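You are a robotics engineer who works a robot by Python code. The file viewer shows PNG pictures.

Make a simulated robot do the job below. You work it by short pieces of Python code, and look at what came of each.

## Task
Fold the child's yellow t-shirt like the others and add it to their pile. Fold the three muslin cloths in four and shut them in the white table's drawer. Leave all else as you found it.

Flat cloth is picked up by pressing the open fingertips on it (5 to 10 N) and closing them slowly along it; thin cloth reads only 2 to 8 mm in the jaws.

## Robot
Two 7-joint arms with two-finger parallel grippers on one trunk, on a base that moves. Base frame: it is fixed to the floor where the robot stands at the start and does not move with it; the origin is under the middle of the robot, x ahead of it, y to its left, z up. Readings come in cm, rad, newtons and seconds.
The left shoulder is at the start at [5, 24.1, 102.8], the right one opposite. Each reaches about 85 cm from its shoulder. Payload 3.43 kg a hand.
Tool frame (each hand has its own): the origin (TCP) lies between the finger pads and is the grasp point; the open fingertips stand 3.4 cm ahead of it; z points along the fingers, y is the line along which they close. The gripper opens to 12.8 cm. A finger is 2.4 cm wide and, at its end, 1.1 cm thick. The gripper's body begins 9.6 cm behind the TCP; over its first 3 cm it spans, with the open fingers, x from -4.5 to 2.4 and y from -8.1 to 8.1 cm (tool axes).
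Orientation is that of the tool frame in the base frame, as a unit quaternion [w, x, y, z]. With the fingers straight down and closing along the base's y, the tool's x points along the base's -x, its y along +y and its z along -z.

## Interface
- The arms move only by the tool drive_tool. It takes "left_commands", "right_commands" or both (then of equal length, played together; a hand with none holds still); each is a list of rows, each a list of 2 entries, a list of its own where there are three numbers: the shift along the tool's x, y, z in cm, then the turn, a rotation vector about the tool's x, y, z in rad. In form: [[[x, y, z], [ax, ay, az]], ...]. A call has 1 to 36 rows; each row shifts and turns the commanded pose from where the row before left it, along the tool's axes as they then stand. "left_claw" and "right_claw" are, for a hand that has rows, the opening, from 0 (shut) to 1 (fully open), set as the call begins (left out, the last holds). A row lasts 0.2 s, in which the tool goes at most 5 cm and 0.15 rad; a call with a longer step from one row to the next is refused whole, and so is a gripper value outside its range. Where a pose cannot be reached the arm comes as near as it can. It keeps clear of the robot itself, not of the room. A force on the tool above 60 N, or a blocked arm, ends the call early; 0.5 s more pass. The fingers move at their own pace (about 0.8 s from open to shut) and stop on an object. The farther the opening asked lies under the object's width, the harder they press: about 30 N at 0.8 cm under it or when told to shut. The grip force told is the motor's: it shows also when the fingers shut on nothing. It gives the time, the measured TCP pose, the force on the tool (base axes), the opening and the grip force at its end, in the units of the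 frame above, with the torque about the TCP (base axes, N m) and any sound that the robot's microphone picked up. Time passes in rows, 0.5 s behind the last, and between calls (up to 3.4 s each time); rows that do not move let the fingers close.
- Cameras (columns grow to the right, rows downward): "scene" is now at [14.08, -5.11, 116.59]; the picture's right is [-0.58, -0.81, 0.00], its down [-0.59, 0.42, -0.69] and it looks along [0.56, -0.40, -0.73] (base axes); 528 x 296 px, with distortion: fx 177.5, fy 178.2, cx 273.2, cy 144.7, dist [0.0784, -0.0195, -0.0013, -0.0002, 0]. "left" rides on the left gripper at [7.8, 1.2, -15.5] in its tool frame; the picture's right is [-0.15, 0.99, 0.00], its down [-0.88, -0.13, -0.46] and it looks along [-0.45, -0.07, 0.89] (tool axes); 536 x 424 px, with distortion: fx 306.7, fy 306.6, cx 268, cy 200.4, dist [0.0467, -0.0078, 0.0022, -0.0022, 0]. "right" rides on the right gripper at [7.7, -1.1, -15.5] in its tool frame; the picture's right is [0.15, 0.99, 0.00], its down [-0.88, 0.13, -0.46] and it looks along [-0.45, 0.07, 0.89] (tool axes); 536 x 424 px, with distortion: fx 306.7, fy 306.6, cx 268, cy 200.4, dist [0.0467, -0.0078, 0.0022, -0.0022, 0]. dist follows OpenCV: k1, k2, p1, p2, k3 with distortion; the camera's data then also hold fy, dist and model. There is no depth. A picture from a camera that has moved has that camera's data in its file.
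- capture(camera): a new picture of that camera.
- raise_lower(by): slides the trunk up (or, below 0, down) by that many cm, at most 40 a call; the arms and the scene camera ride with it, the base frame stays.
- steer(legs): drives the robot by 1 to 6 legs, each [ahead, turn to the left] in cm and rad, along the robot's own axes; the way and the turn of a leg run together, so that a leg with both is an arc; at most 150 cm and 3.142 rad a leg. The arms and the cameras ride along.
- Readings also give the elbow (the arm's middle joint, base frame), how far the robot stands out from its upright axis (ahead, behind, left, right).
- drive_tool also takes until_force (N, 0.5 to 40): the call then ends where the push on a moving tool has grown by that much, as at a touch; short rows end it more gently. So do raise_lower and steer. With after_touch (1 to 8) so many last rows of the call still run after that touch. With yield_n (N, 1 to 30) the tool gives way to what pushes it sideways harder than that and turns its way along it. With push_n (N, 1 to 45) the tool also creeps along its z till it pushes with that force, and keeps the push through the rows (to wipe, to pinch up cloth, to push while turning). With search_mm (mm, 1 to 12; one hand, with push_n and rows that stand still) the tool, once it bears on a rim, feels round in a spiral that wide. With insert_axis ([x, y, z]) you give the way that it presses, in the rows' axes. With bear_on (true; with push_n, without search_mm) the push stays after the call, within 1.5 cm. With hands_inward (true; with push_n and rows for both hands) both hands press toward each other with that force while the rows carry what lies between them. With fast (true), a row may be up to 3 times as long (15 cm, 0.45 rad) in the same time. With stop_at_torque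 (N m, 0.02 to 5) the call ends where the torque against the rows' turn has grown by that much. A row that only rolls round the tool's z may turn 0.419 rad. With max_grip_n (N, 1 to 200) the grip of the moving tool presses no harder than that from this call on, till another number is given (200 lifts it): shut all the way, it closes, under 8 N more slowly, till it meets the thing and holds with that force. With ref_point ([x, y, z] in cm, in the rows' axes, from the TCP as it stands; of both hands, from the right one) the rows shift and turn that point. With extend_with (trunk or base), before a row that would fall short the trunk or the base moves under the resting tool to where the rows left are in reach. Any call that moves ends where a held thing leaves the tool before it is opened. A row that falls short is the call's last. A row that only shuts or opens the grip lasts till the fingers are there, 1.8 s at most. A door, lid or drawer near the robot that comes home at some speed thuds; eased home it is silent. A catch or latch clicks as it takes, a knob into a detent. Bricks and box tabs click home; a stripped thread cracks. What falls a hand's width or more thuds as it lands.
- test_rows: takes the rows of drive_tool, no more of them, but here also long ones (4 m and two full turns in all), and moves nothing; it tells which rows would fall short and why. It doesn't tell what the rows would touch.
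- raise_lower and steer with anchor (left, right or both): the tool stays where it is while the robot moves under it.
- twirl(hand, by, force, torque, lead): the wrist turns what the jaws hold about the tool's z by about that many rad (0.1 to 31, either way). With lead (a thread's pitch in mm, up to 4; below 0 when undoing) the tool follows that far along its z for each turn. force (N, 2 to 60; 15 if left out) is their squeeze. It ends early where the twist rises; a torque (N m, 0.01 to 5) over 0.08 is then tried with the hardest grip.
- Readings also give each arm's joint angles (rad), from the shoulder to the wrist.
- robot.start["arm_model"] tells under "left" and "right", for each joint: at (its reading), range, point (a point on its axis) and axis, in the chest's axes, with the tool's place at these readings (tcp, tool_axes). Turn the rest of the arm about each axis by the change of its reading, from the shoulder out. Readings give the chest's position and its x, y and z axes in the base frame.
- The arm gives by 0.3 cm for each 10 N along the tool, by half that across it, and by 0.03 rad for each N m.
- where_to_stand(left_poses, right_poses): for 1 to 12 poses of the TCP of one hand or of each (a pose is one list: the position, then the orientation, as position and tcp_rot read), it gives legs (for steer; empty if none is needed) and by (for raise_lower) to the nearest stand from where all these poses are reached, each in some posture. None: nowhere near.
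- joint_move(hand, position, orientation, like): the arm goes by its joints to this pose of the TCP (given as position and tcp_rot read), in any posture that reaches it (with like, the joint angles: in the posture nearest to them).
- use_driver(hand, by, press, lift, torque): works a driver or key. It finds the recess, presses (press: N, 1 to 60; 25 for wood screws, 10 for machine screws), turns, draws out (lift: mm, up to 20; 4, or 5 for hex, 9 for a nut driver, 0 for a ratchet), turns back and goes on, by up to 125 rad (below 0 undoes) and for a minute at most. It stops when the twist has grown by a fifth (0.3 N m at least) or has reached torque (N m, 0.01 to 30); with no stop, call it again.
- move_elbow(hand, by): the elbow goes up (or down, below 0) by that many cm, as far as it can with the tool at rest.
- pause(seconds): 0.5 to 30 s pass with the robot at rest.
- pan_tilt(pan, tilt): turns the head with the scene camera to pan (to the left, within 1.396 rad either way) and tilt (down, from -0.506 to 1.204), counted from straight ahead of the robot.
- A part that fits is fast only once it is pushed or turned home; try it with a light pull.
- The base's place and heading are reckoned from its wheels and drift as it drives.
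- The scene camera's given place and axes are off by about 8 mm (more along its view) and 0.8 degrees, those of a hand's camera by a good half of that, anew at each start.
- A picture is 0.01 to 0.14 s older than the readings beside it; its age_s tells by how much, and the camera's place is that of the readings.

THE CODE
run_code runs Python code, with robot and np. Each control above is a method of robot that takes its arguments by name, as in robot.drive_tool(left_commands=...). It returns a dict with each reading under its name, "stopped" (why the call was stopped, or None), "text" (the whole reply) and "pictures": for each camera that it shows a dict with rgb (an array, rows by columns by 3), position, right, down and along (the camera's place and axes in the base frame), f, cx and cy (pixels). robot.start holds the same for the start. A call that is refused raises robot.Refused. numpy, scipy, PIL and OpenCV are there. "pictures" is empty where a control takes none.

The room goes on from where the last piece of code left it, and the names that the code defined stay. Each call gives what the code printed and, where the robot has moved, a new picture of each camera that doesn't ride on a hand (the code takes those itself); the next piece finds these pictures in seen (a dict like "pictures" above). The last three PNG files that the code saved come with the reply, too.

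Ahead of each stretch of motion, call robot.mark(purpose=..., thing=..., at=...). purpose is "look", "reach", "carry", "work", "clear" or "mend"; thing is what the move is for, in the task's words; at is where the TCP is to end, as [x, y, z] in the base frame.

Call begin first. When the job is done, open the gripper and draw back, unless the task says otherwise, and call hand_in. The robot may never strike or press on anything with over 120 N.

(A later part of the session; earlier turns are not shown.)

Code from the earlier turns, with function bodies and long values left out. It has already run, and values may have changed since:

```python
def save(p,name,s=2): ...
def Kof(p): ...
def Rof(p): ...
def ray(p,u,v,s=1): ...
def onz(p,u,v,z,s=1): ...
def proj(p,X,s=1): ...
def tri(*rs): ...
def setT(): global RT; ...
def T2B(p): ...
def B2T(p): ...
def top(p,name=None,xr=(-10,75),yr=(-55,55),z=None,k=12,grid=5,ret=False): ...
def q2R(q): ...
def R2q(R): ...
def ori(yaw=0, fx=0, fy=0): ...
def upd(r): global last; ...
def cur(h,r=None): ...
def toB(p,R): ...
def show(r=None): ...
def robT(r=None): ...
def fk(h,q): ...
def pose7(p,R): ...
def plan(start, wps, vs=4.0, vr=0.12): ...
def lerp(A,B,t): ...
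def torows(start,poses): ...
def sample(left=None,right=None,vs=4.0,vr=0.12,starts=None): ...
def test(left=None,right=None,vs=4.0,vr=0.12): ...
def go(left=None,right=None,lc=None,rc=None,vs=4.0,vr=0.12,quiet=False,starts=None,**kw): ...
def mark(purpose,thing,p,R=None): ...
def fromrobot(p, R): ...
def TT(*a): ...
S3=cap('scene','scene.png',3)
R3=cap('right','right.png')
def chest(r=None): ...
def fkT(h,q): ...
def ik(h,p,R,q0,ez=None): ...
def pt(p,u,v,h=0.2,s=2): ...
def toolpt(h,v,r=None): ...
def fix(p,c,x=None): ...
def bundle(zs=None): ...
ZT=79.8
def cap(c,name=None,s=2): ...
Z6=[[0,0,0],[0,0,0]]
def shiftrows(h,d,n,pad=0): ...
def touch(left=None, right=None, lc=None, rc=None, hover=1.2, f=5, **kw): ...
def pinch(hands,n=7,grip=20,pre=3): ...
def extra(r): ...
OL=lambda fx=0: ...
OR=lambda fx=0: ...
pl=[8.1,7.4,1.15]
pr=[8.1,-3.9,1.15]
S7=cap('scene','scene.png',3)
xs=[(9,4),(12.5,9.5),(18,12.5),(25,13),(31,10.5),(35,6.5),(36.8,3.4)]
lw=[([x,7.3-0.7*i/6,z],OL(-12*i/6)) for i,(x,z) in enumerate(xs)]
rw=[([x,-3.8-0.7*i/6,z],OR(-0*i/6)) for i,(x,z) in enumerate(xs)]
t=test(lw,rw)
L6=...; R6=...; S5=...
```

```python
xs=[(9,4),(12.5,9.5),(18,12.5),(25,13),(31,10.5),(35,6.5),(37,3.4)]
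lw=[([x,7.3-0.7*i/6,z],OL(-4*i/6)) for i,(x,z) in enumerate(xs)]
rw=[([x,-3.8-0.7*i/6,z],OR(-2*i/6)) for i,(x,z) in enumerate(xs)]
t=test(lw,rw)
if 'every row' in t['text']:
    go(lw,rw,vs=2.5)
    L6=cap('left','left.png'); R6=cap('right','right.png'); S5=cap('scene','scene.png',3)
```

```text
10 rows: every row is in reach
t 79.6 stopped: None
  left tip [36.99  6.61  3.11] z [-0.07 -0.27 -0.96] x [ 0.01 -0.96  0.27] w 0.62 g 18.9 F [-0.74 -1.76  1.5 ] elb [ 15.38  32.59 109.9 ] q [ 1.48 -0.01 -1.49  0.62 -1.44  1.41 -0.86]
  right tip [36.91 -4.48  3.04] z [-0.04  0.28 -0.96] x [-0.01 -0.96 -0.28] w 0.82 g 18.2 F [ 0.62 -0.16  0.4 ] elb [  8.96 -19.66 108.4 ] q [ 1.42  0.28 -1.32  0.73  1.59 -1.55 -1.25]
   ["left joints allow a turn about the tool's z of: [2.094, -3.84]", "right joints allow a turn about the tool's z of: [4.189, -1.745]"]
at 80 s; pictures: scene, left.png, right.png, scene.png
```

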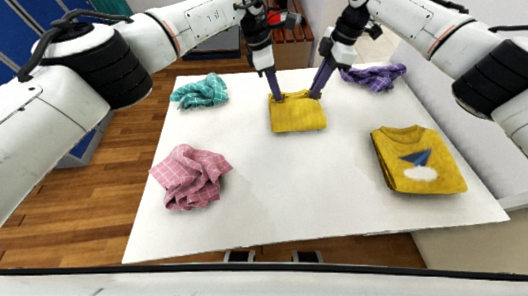

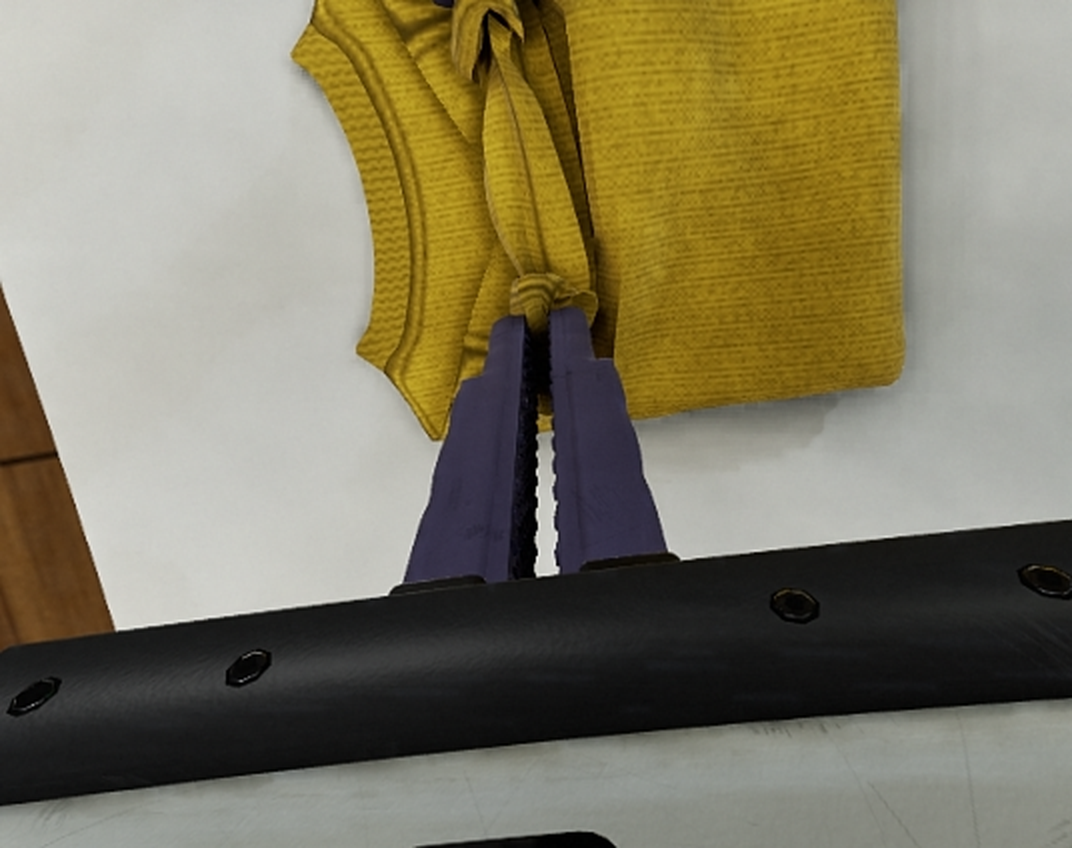

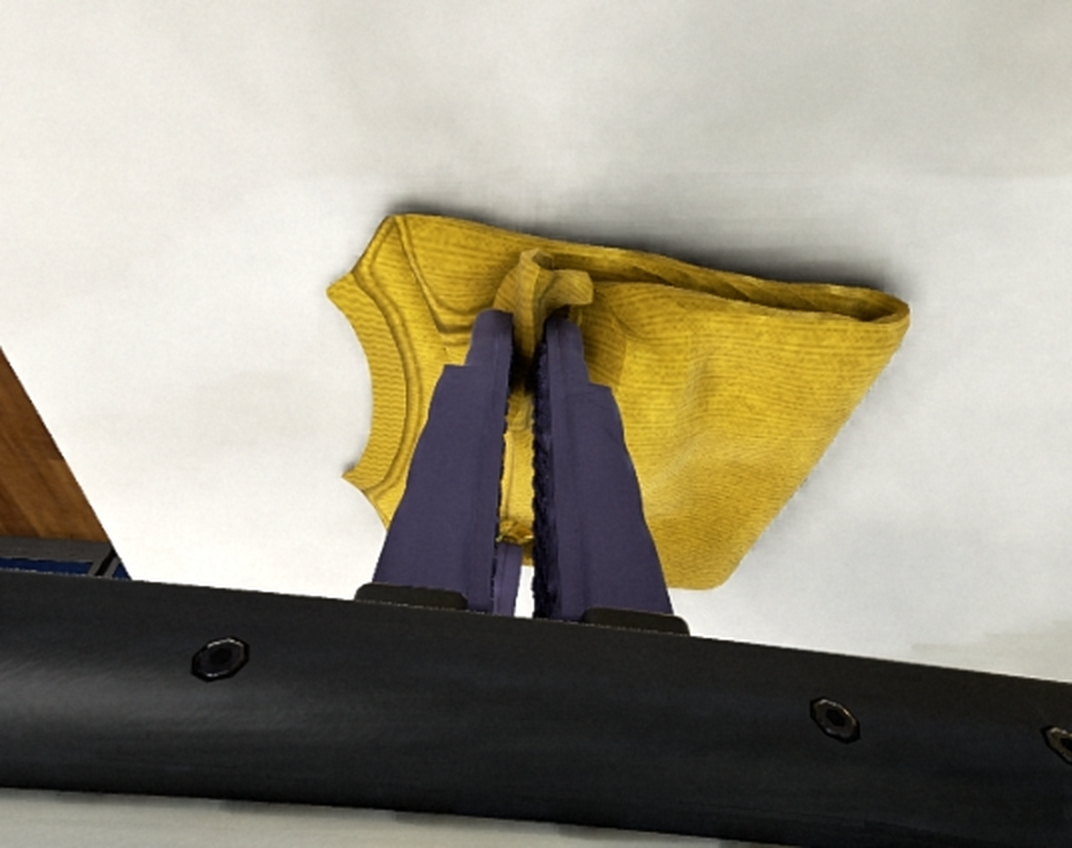

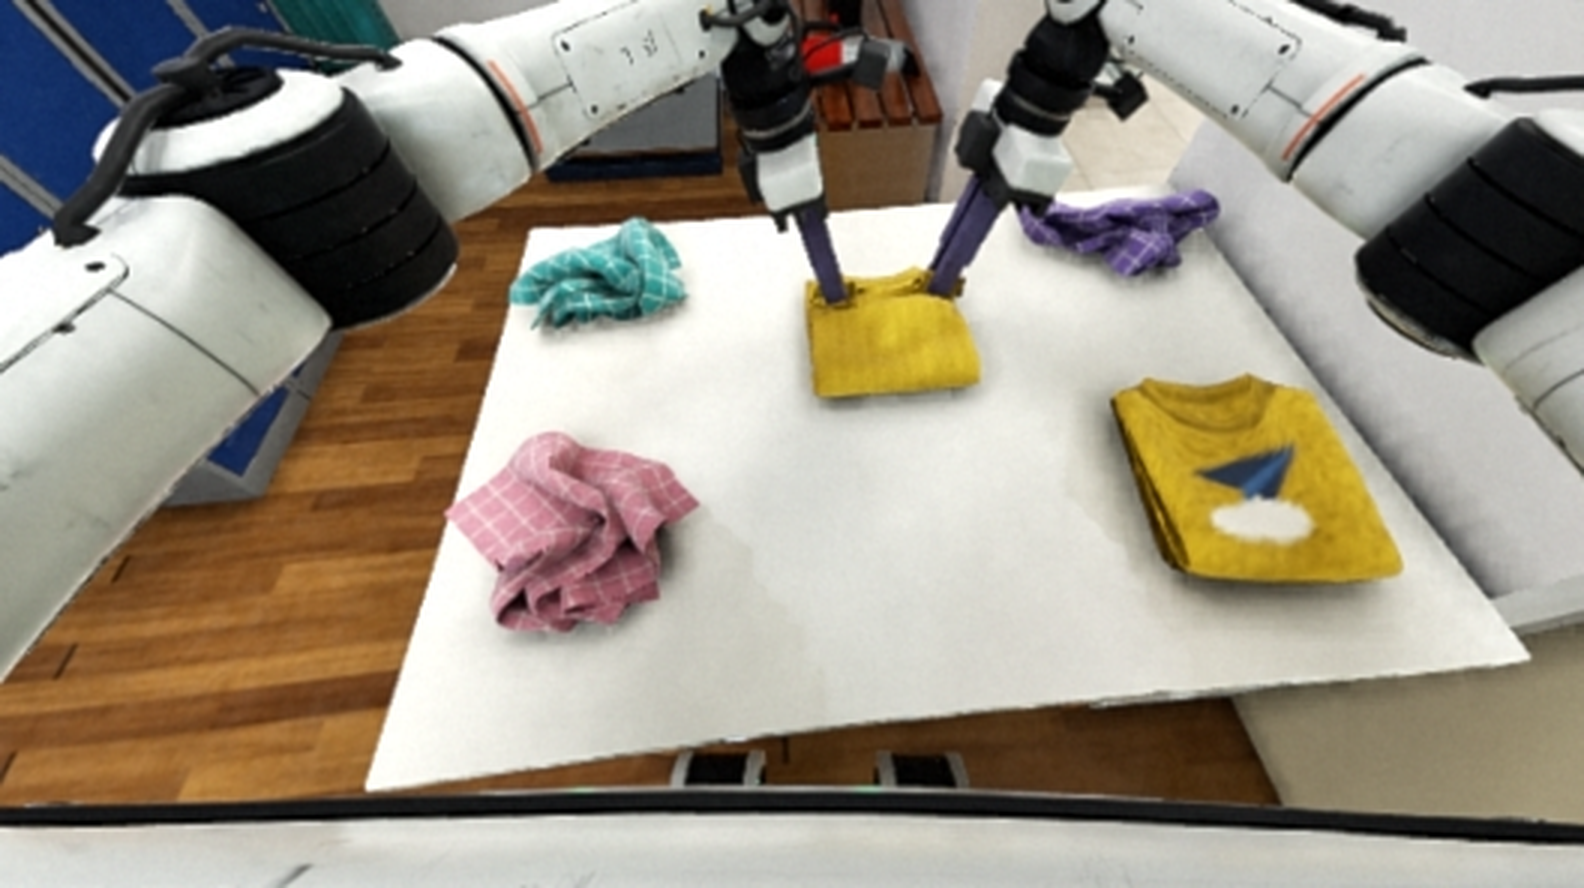

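```python
print(pt(L6,902,375,1.2),pt(R6,908,310,1.2),pt(L6,436,441,.7),pt(R6,392,215,.7))
mark('clear','yellow t-shirt',[24,1,12])
r=upd(robot.drive_tool(left_commands=[Z6],right_commands=[Z6],left_claw=2.2/12.8,right_claw=2.2/12.8))
lw=[([38,6.6,3.1],OL(-2)),([41.5,6.6,3.0],OL(7)),([42.5,7,5],OL(10)),([38,14,12],OL(10)),([22,32,18],ori(90,0,-10))]
rw=[([38,-4.5,3.1],OR(0)),([41.5,-4.5,3.0],OR(6)),([42.5,-4.5,5],OR(10)),([37,-3,10],OR(8)),([26,0,11],ori(90,0,4))]
t=test(lw,rw)
if 'every row' in t['text']:
    go(lw[:3],rw[:3],vs=2.0,quiet=True); go(lw[3:],rw[3:],vs=4.0,rc=5.0)
    R6=cap('right','right.png'); S5=cap('scene','scene.png',3); L6=cap('left','left.png')
```

```text
[24.28  9.93] [24.36 -6.55] [41.5   9.67] [41.38 -7.19]
12 rows: every row is in reach
   ["left joints allow a turn about the tool's z of: [2.094, -3.665]", "right joints allow a turn about the tool's z of: [4.189, -1.745]"]
t 88.4 stopped: None
  left tip [21.89 32.01 17.9 ] z [ 0.01 -0.17 -0.99] x [-0.01 -0.99  0.17] w 2.22 g 0.0 F [-0.74 -1.76 -0.9 ] elb [  5.57  60.96 117.  ] q [ 1.77  0.99 -1.45  1.91 -1.29  1.65 -0.51]
  right tip [26.07 -0.07 10.99] z [-0.    0.07 -1.  ] x [ 0.   -1.   -0.07] w 5.02 g 0.0 F [ 0.95 -0.89 -0.5 ] elb [  7.05 -24.68 112.6 ] q [ 1.54  0.46 -1.38  1.51  1.58 -1.69 -0.62]
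   ["left joints allow a turn about the tool's z of: [2.443, -3.491]", "right joints allow a turn about the tool's z of: [3.665, -2.269]"]
at 88 s; pictures: scene, right.png, scene.png, left.png
```

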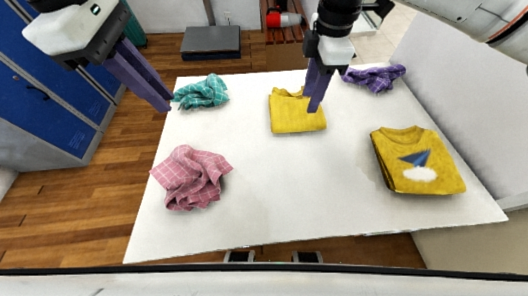

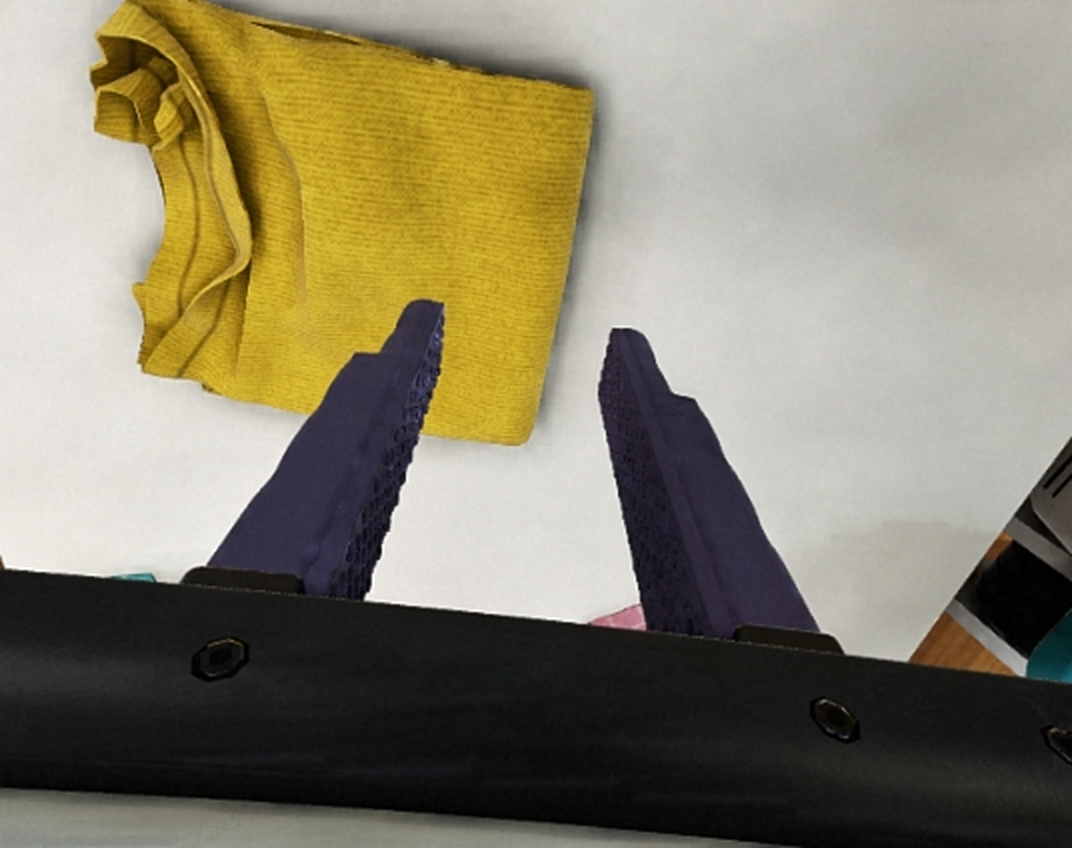

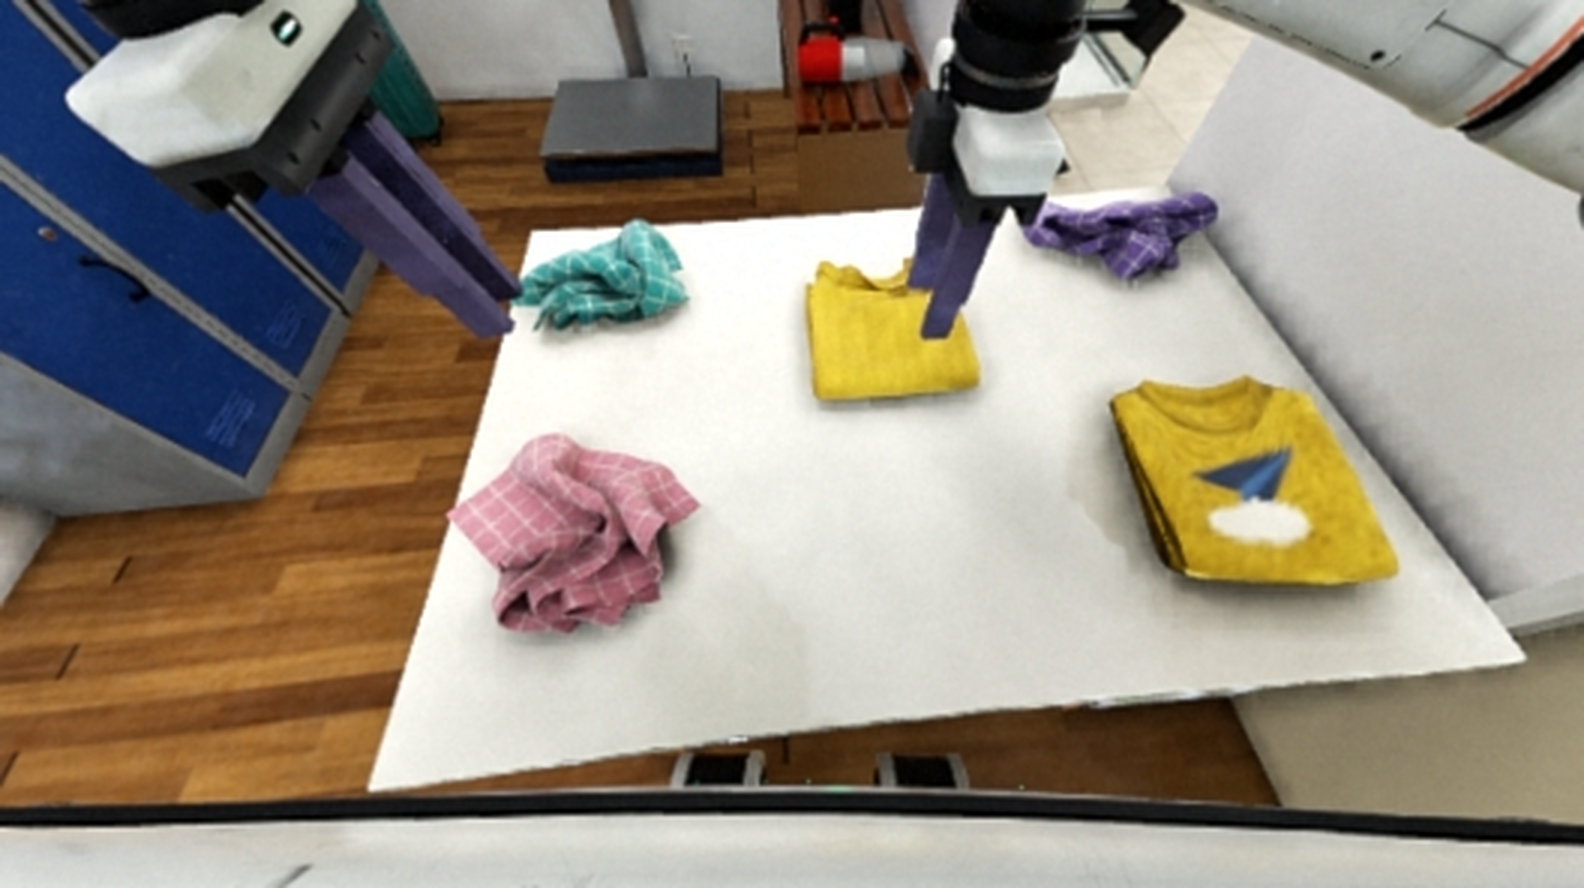

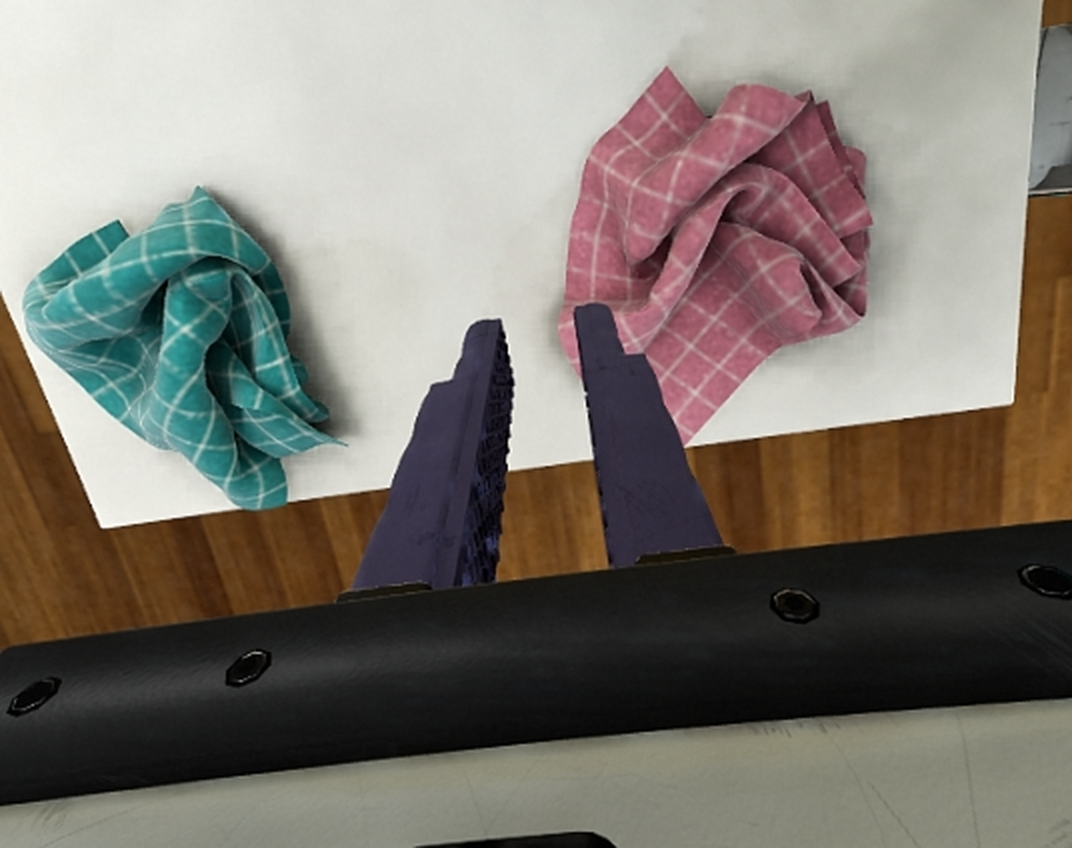

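```python
a=pt(R6,594,92,1.2); b=pt(R6,528,442,1.2); print(a,b)
Lmus=L6; Smus=S5
m=(a+b)/2
pr=[m[0]+2.1,m[1],1.0]
mark('reach','yellow t-shirt',pr,ori(90))
touch(None,[([pr[0],pr[1],5],ori(90)),(pr,ori(90))],rc=4.6,hover=1.5)
mark('work','yellow t-shirt',pr,ori(90))
pinch(['right'],pre=4,n=8,grip=25)
R7=cap('right','right.png'); S7=cap('scene','scene.png',3)
```

```text
[24.49 -6.84] [24.63 10.24]
   ["right joints allow a turn about the tool's z of: [3.665, -2.269]"]
t 91.1 stopped: stopped in row 5 (right hand): the force on the tool changed by as much as was asked; the commanded pose now lies on the row's line, as far along as the tool got
  left tip [21.87 32.   17.9 ] z [ 0.01 -0.17 -0.99] x [-0.01 -0.99  0.17] w 2.22 g 0.1 F [ 0.48 -1.32  1.5 ] elb [  5.7   60.91 116.9 ] q [ 1.78  0.99 -1.45  1.91 -1.28  1.66 -0.51]
  right tip [26.71  1.76  1.09] z [ 0.01  0.   -1.  ] x [-0.01 -1.   -0.  ] w 4.61 g 0.0 F [-1.24 -0.89  2.8 ] elb [  8.06 -22.04 108.4 ] q [ 1.42  0.36 -1.51  1.45  1.43 -1.55 -0.59]
   ["right joints allow a turn about the tool's z of: [3.84, -2.269]", "stopped in row 5 (right hand): the force on the tool changed by as much as was asked; the commanded pose now lies on the row's line, as far along as the tool got"]
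t 94.3 stopped: None
  left tip [21.87 31.99 17.91] z [ 0.01 -0.17 -0.99] x [-0.01 -0.99  0.17] w 2.22 g 0.1 F [ 0.53 -0.2   0.8 ] elb [  5.7   60.91 116.9 ] q [ 1.78  0.99 -1.45  1.91 -1.28  1.66 -0.51]
  right tip [26.79  1.81  0.97] z [ 0.01 -0.   -1.  ] x [-0. -1.  0.] w 0.79 g 23.5 F [ 1.29 -1.4   7.9 ] elb [  8.11 -21.9  108.4 ] q [ 1.42  0.36 -1.51  1.44  1.42 -1.55 -0.59]
at 94 s; pictures: scene, right.png, scene.png
```

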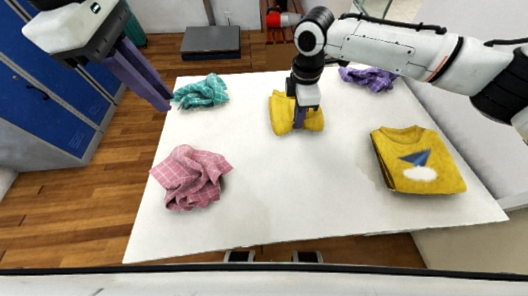

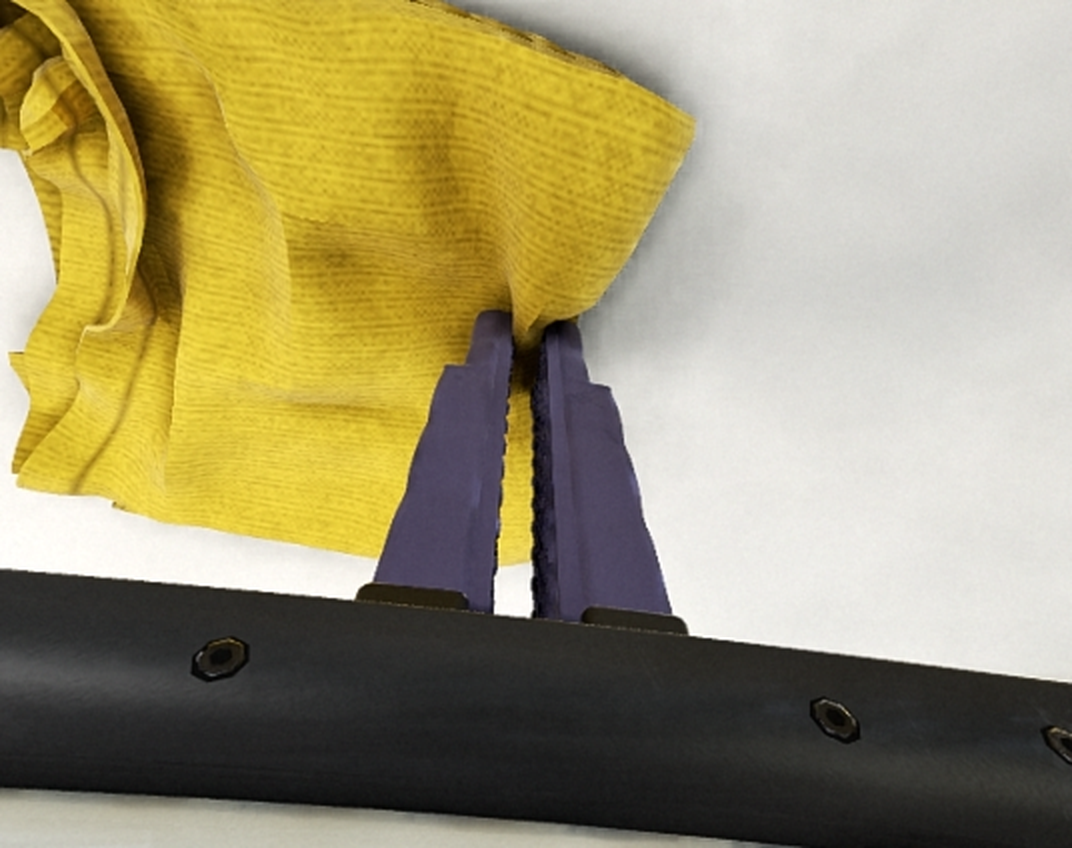

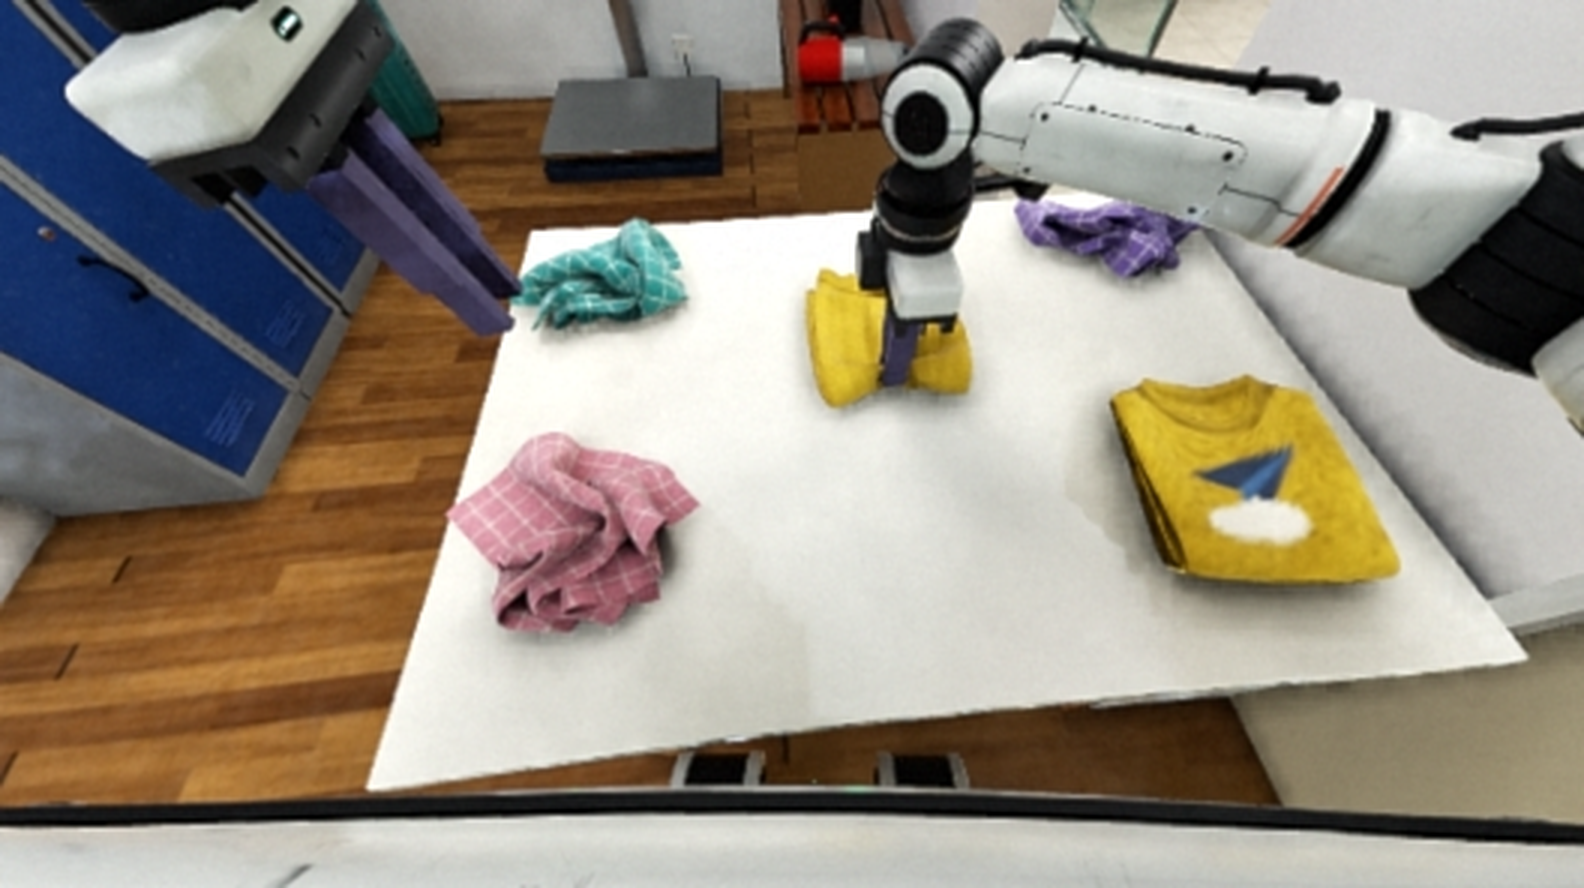

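```python
mark('carry','yellow t-shirt',[30,0,23],ori(90))
go(None,[([27.5,1.7,6],ori(90)),([29.5,1.5,14],ori(90)),([31,1,23],ori(90))],vs=2.5)
R7=cap('right','right.png'); S7=cap('scene','scene.png',3)
```

```text
t 96.6 stopped: None
  left tip [21.92 31.98 17.88] z [ 0.01 -0.17 -0.99] x [-0.01 -0.99  0.17] w 2.22 g 0.0 F [-0.14 -0.17  0.4 ] elb [  5.7   60.91 116.8 ] q [ 1.78  0.99 -1.45  1.9  -1.28  1.66 -0.51]
  right tip [31.08  0.91 22.58] z [-0.01  0.   -1.  ] x [-0. -1. -0.] w 0.77 g 23.1 F [-0.54 -1.23 -0.7 ] elb [  9.02 -17.11 120.5 ] q [ 1.82  0.2  -1.42  1.01  1.69 -1.87 -0.83]
   ["right joints allow a turn about the tool's z of: [3.84, -2.094]"]
at 97 s; pictures: scene, right.png, scene.png
```

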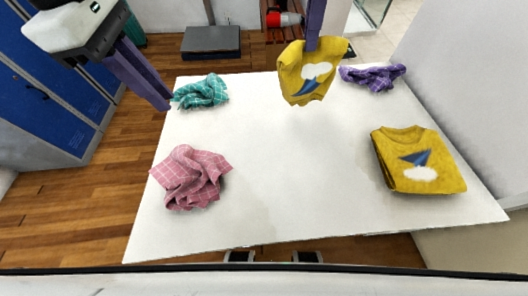

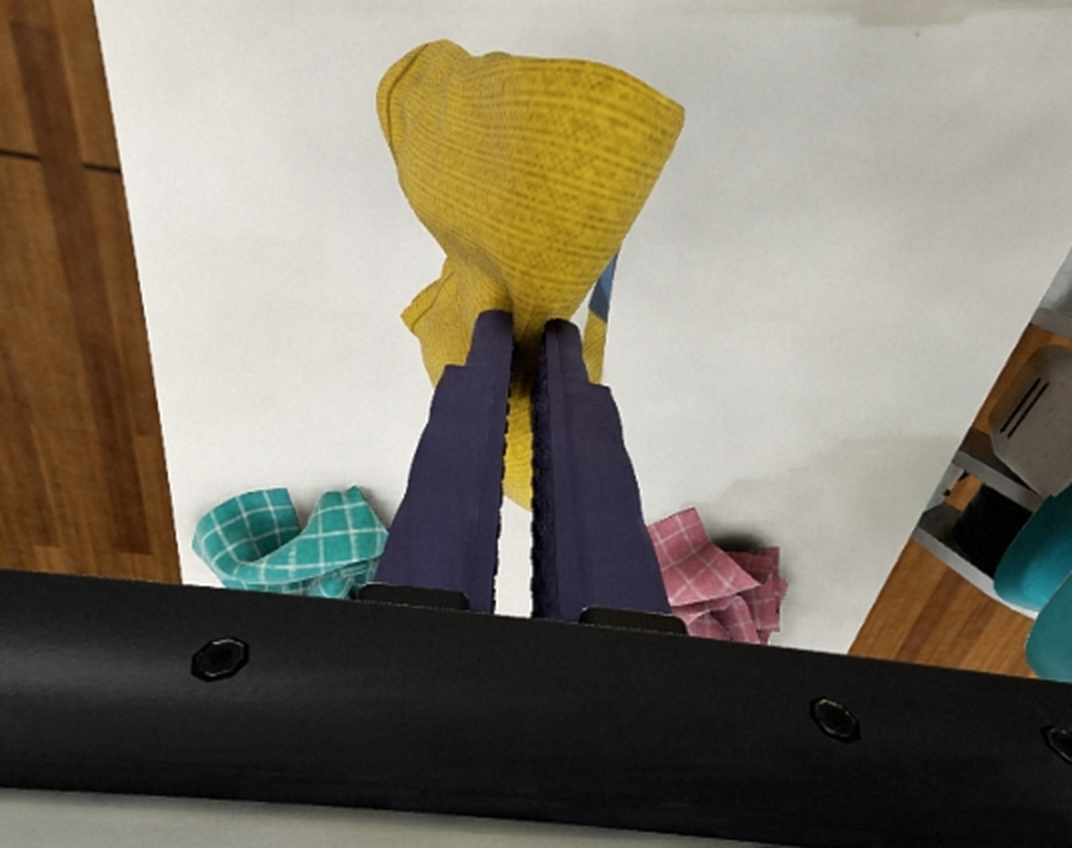

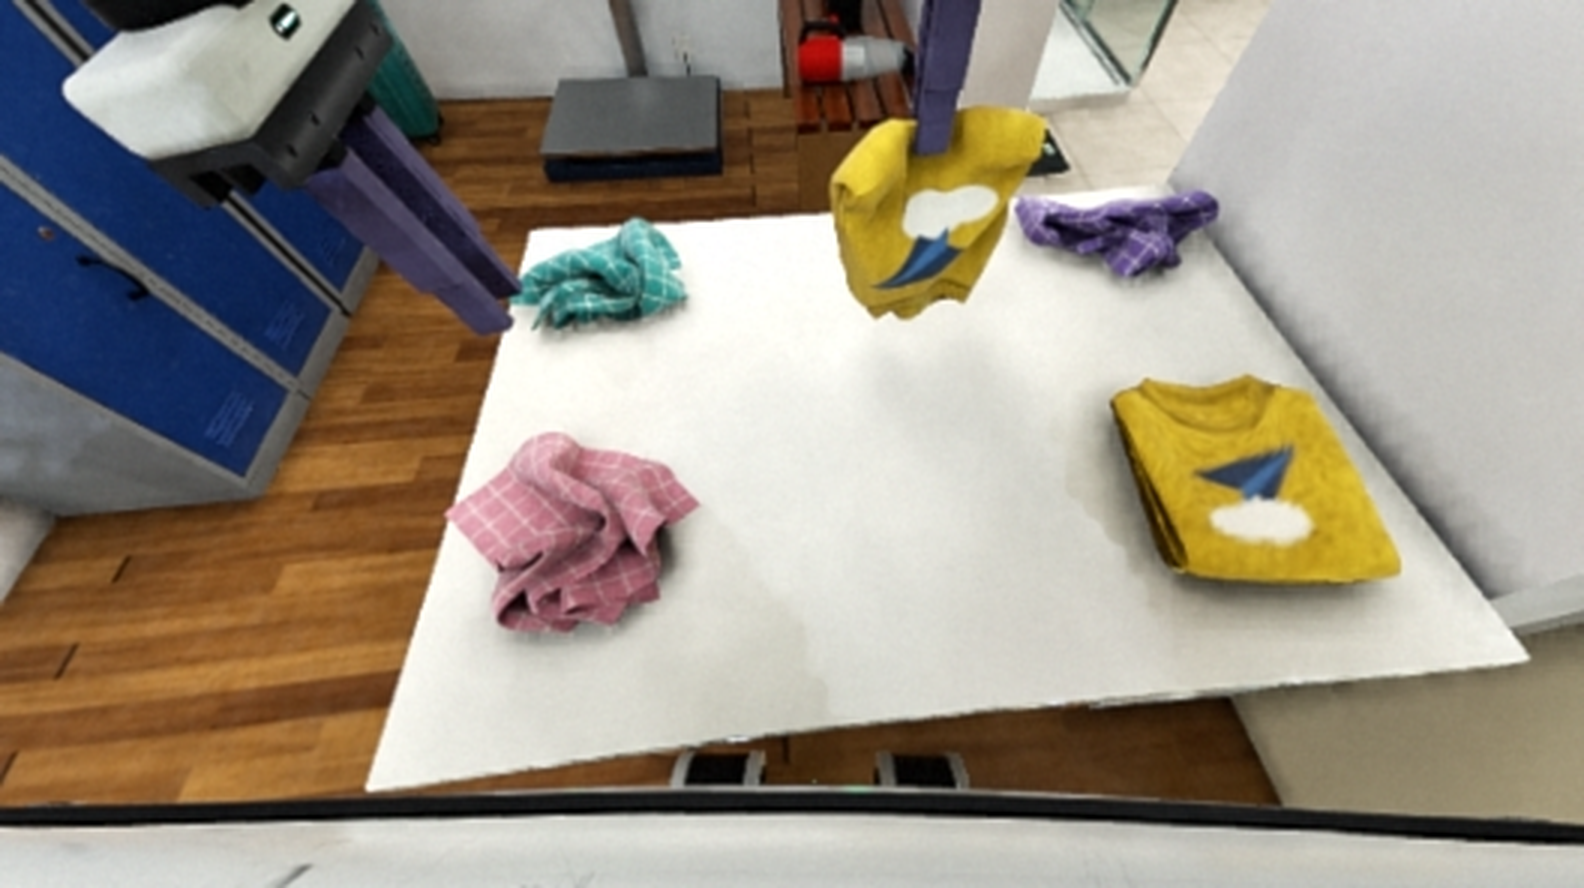

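```python
def onX(p,u,v,X,s=3):
    o,d=ray(p,u,v,s); o=B2T(o); d=d@RT; q=o+d*(X-o[0])/d[0]; q[2]-=ZT; return q
print(onX(S7,880,318,29.5),onX(S7,966,301,30),onX(S7,833,185,27),onX(S7,1045,118,28))
for h in (2,2.6): print([pt(S7,u,v,h,3) for u,v in [(1184,570),(1400,574),(1114,398),(1308,392),(1145,377),(1250,375)]])
def tri2(*a):
    X,e=tri(*[ray(fix(p,c),u,v,s) for c,p,u,v,s in a]); q=B2T(X); q[2]-=ZT; return q,e
print(tri2(('scene',S3,1248,507,3),('right',R3,348,247,2)),tri2(('scene',S3,1361,484,3),('right',R3,178,254,2)))
YW=-95
path=[([31,-8,22.5],ori(30)),([29,-17,22],ori(-35)),([26.5,-26.8,19],ori(YW)),([21,-27.2,15.5],ori(YW,3)),([16,-26.8,12],ori(YW,8)),([11,-26.4,8],ori(YW,14)),([7.8,-26.2,5],ori(YW,20))]
test(None,path)
```

```text
[29.5   3.21  6.41] [30.   -5.38  7.22] [27.    8.46 22.29] [28.   -5.97 25.16]
[array([  3.42, -17.4 ]), array([  1.71, -33.27]), array([ 20.46, -18.79]), array([ 19.11, -36.71]), array([ 22.62, -22.75]), array([ 21.69, -32.62])]
[array([  3.26, -16.98]), array([  1.57, -32.62]), array([ 20.06, -18.35]), array([ 18.73, -36.02]), array([ 22.19, -22.25]), array([ 21.28, -31.98])]
(array([ 10.9 , -20.79,   3.77]), [0.1, 0.1]) (array([ 12.69, -30.17,   4.01]), [0.03, 0.03])
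34 rows: every row is in reach
at 98 s; pictures: scene
```

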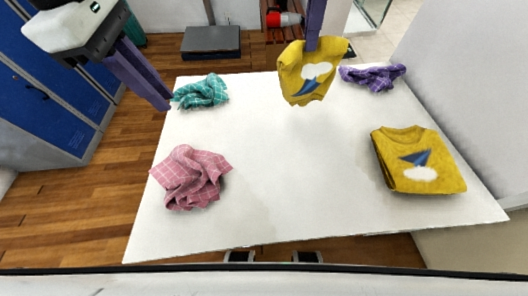

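```python
mark('carry','yellow t-shirt',[6.5,-25.1,5.5],ori(YW,20))
YW=-96
go(None,[([31,-8,22.5],ori(30)),([29,-18,22],ori(-35)),([26,-27.2,19.5],ori(YW))],vs=2.5,vr=0.14)
R7=cap('right','right.png'); S7=cap('scene','scene.png',3)
```

```text
t 103.0 stopped: None
  left tip [21.91 31.98 17.89] z [ 0.01 -0.17 -0.99] x [-0.01 -0.99  0.17] w 2.22 g 0.0 F [ 0.94  0.1  -0.5 ] elb [  5.7   60.91 116.9 ] q [ 1.78  0.99 -1.45  1.9  -1.28  1.66 -0.51]
  right tip [ 26.01 -27.3   19.42] z [ 0.01  0.   -1.  ] x [0.1  0.99 0.  ] w 0.73 g 24.0 F [-0.   -1.21  0.3 ] elb [ -2.48 -34.45 119.3 ] q [ 1.89  0.88 -1.64  1.29  1.72 -1.79  1.99]
   ["right joints allow a turn about the tool's z of: [1.047, -4.887]"]
at 104 s; pictures: scene, right.png, scene.png
```

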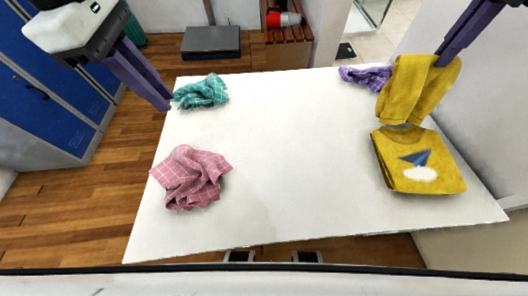

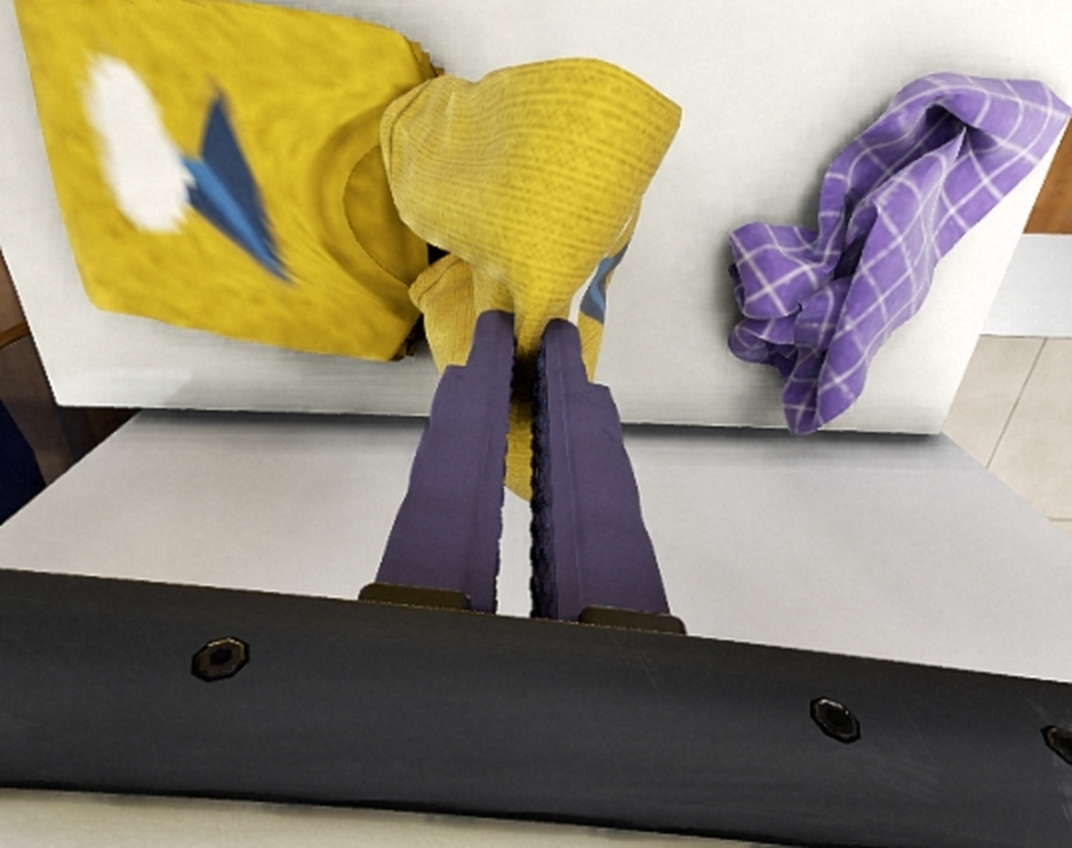

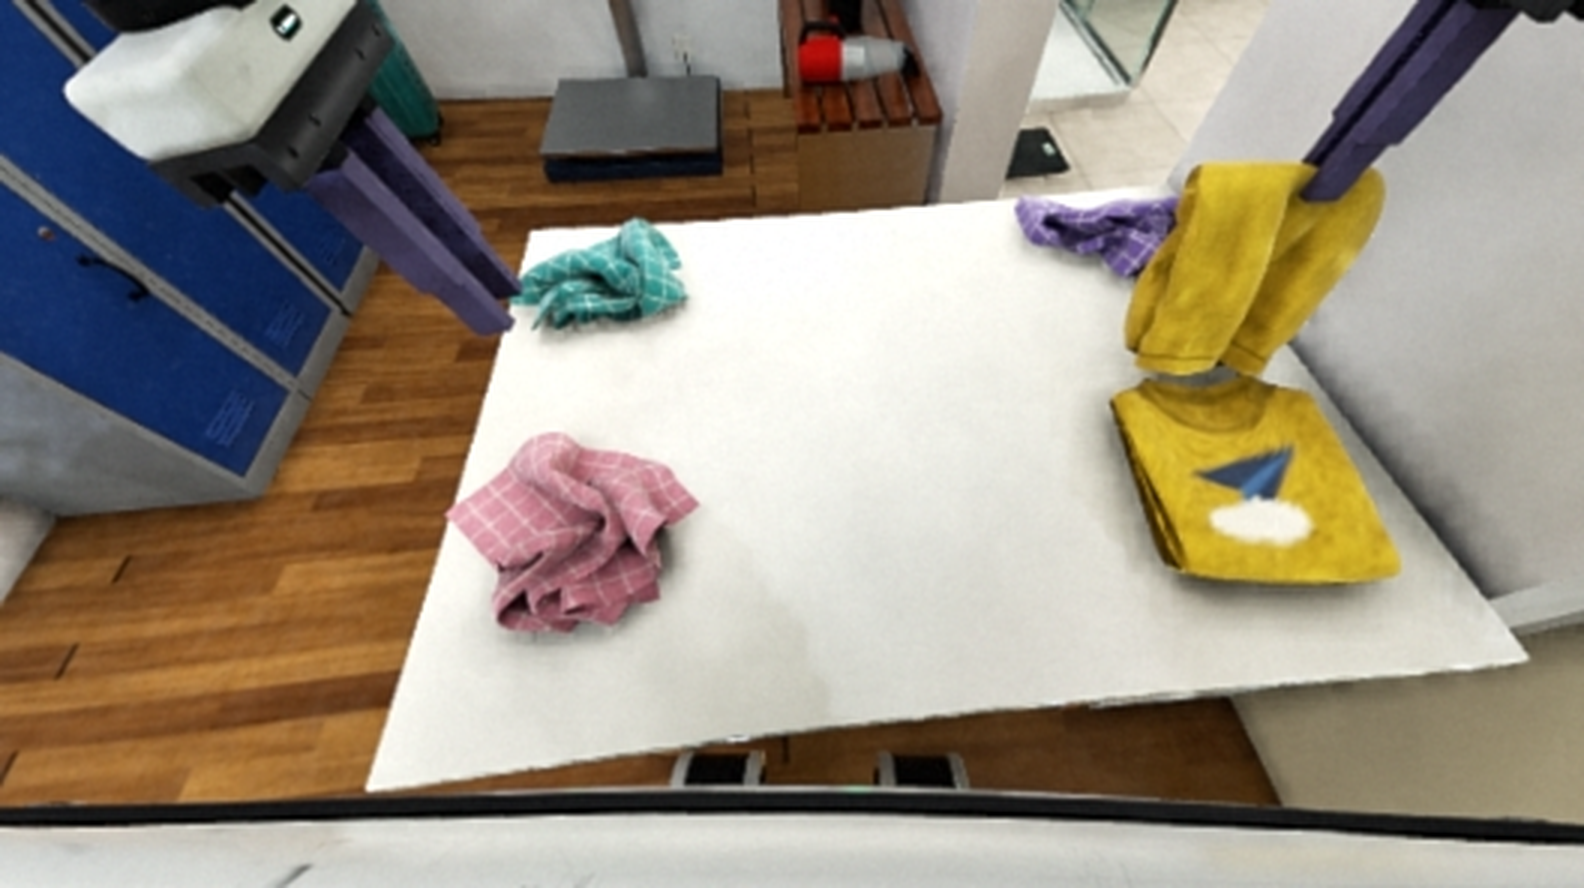

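```python
path=[([24.5,-27.1,17.9],ori(YW)),([20,-26.6,16.2],ori(YW,3)),([15,-26.1,13.2],ori(YW,8)),([10,-25.6,9.2],ori(YW,14)),([6.8,-25.2,6.4],ori(YW,20))]
t=test(None,path)
if 'every row' in t['text']:
    go(None,path,vs=2.0)
    R7=cap('right','right.png'); S7=cap('scene','scene.png',3)
```

```text
7 rows: every row is in reach
t 110.3 stopped: None
  left tip [21.92 31.99 17.88] z [ 0.01 -0.17 -0.99] x [-0.01 -0.99  0.17] w 2.22 g 0.0 F [0.76 1.   2.5 ] elb [  5.7   60.91 116.9 ] q [ 1.78  0.99 -1.45  1.9  -1.28  1.66 -0.51]
  right tip [  6.83 -25.16   6.47] z [ 0.34 -0.   -0.94] x [0.1  0.99 0.03] w 0.73 g 24.0 F [-0.7  -0.64 -0.5 ] elb [-28.65 -39.65 111.3 ] q [ 1.76  1.81 -1.79  2.48  1.32 -1.3   2.27]
   ["right joints allow a turn about the tool's z of: [0.698, -5.236]"]
at 111 s; pictures: scene, right.png, scene.png
```

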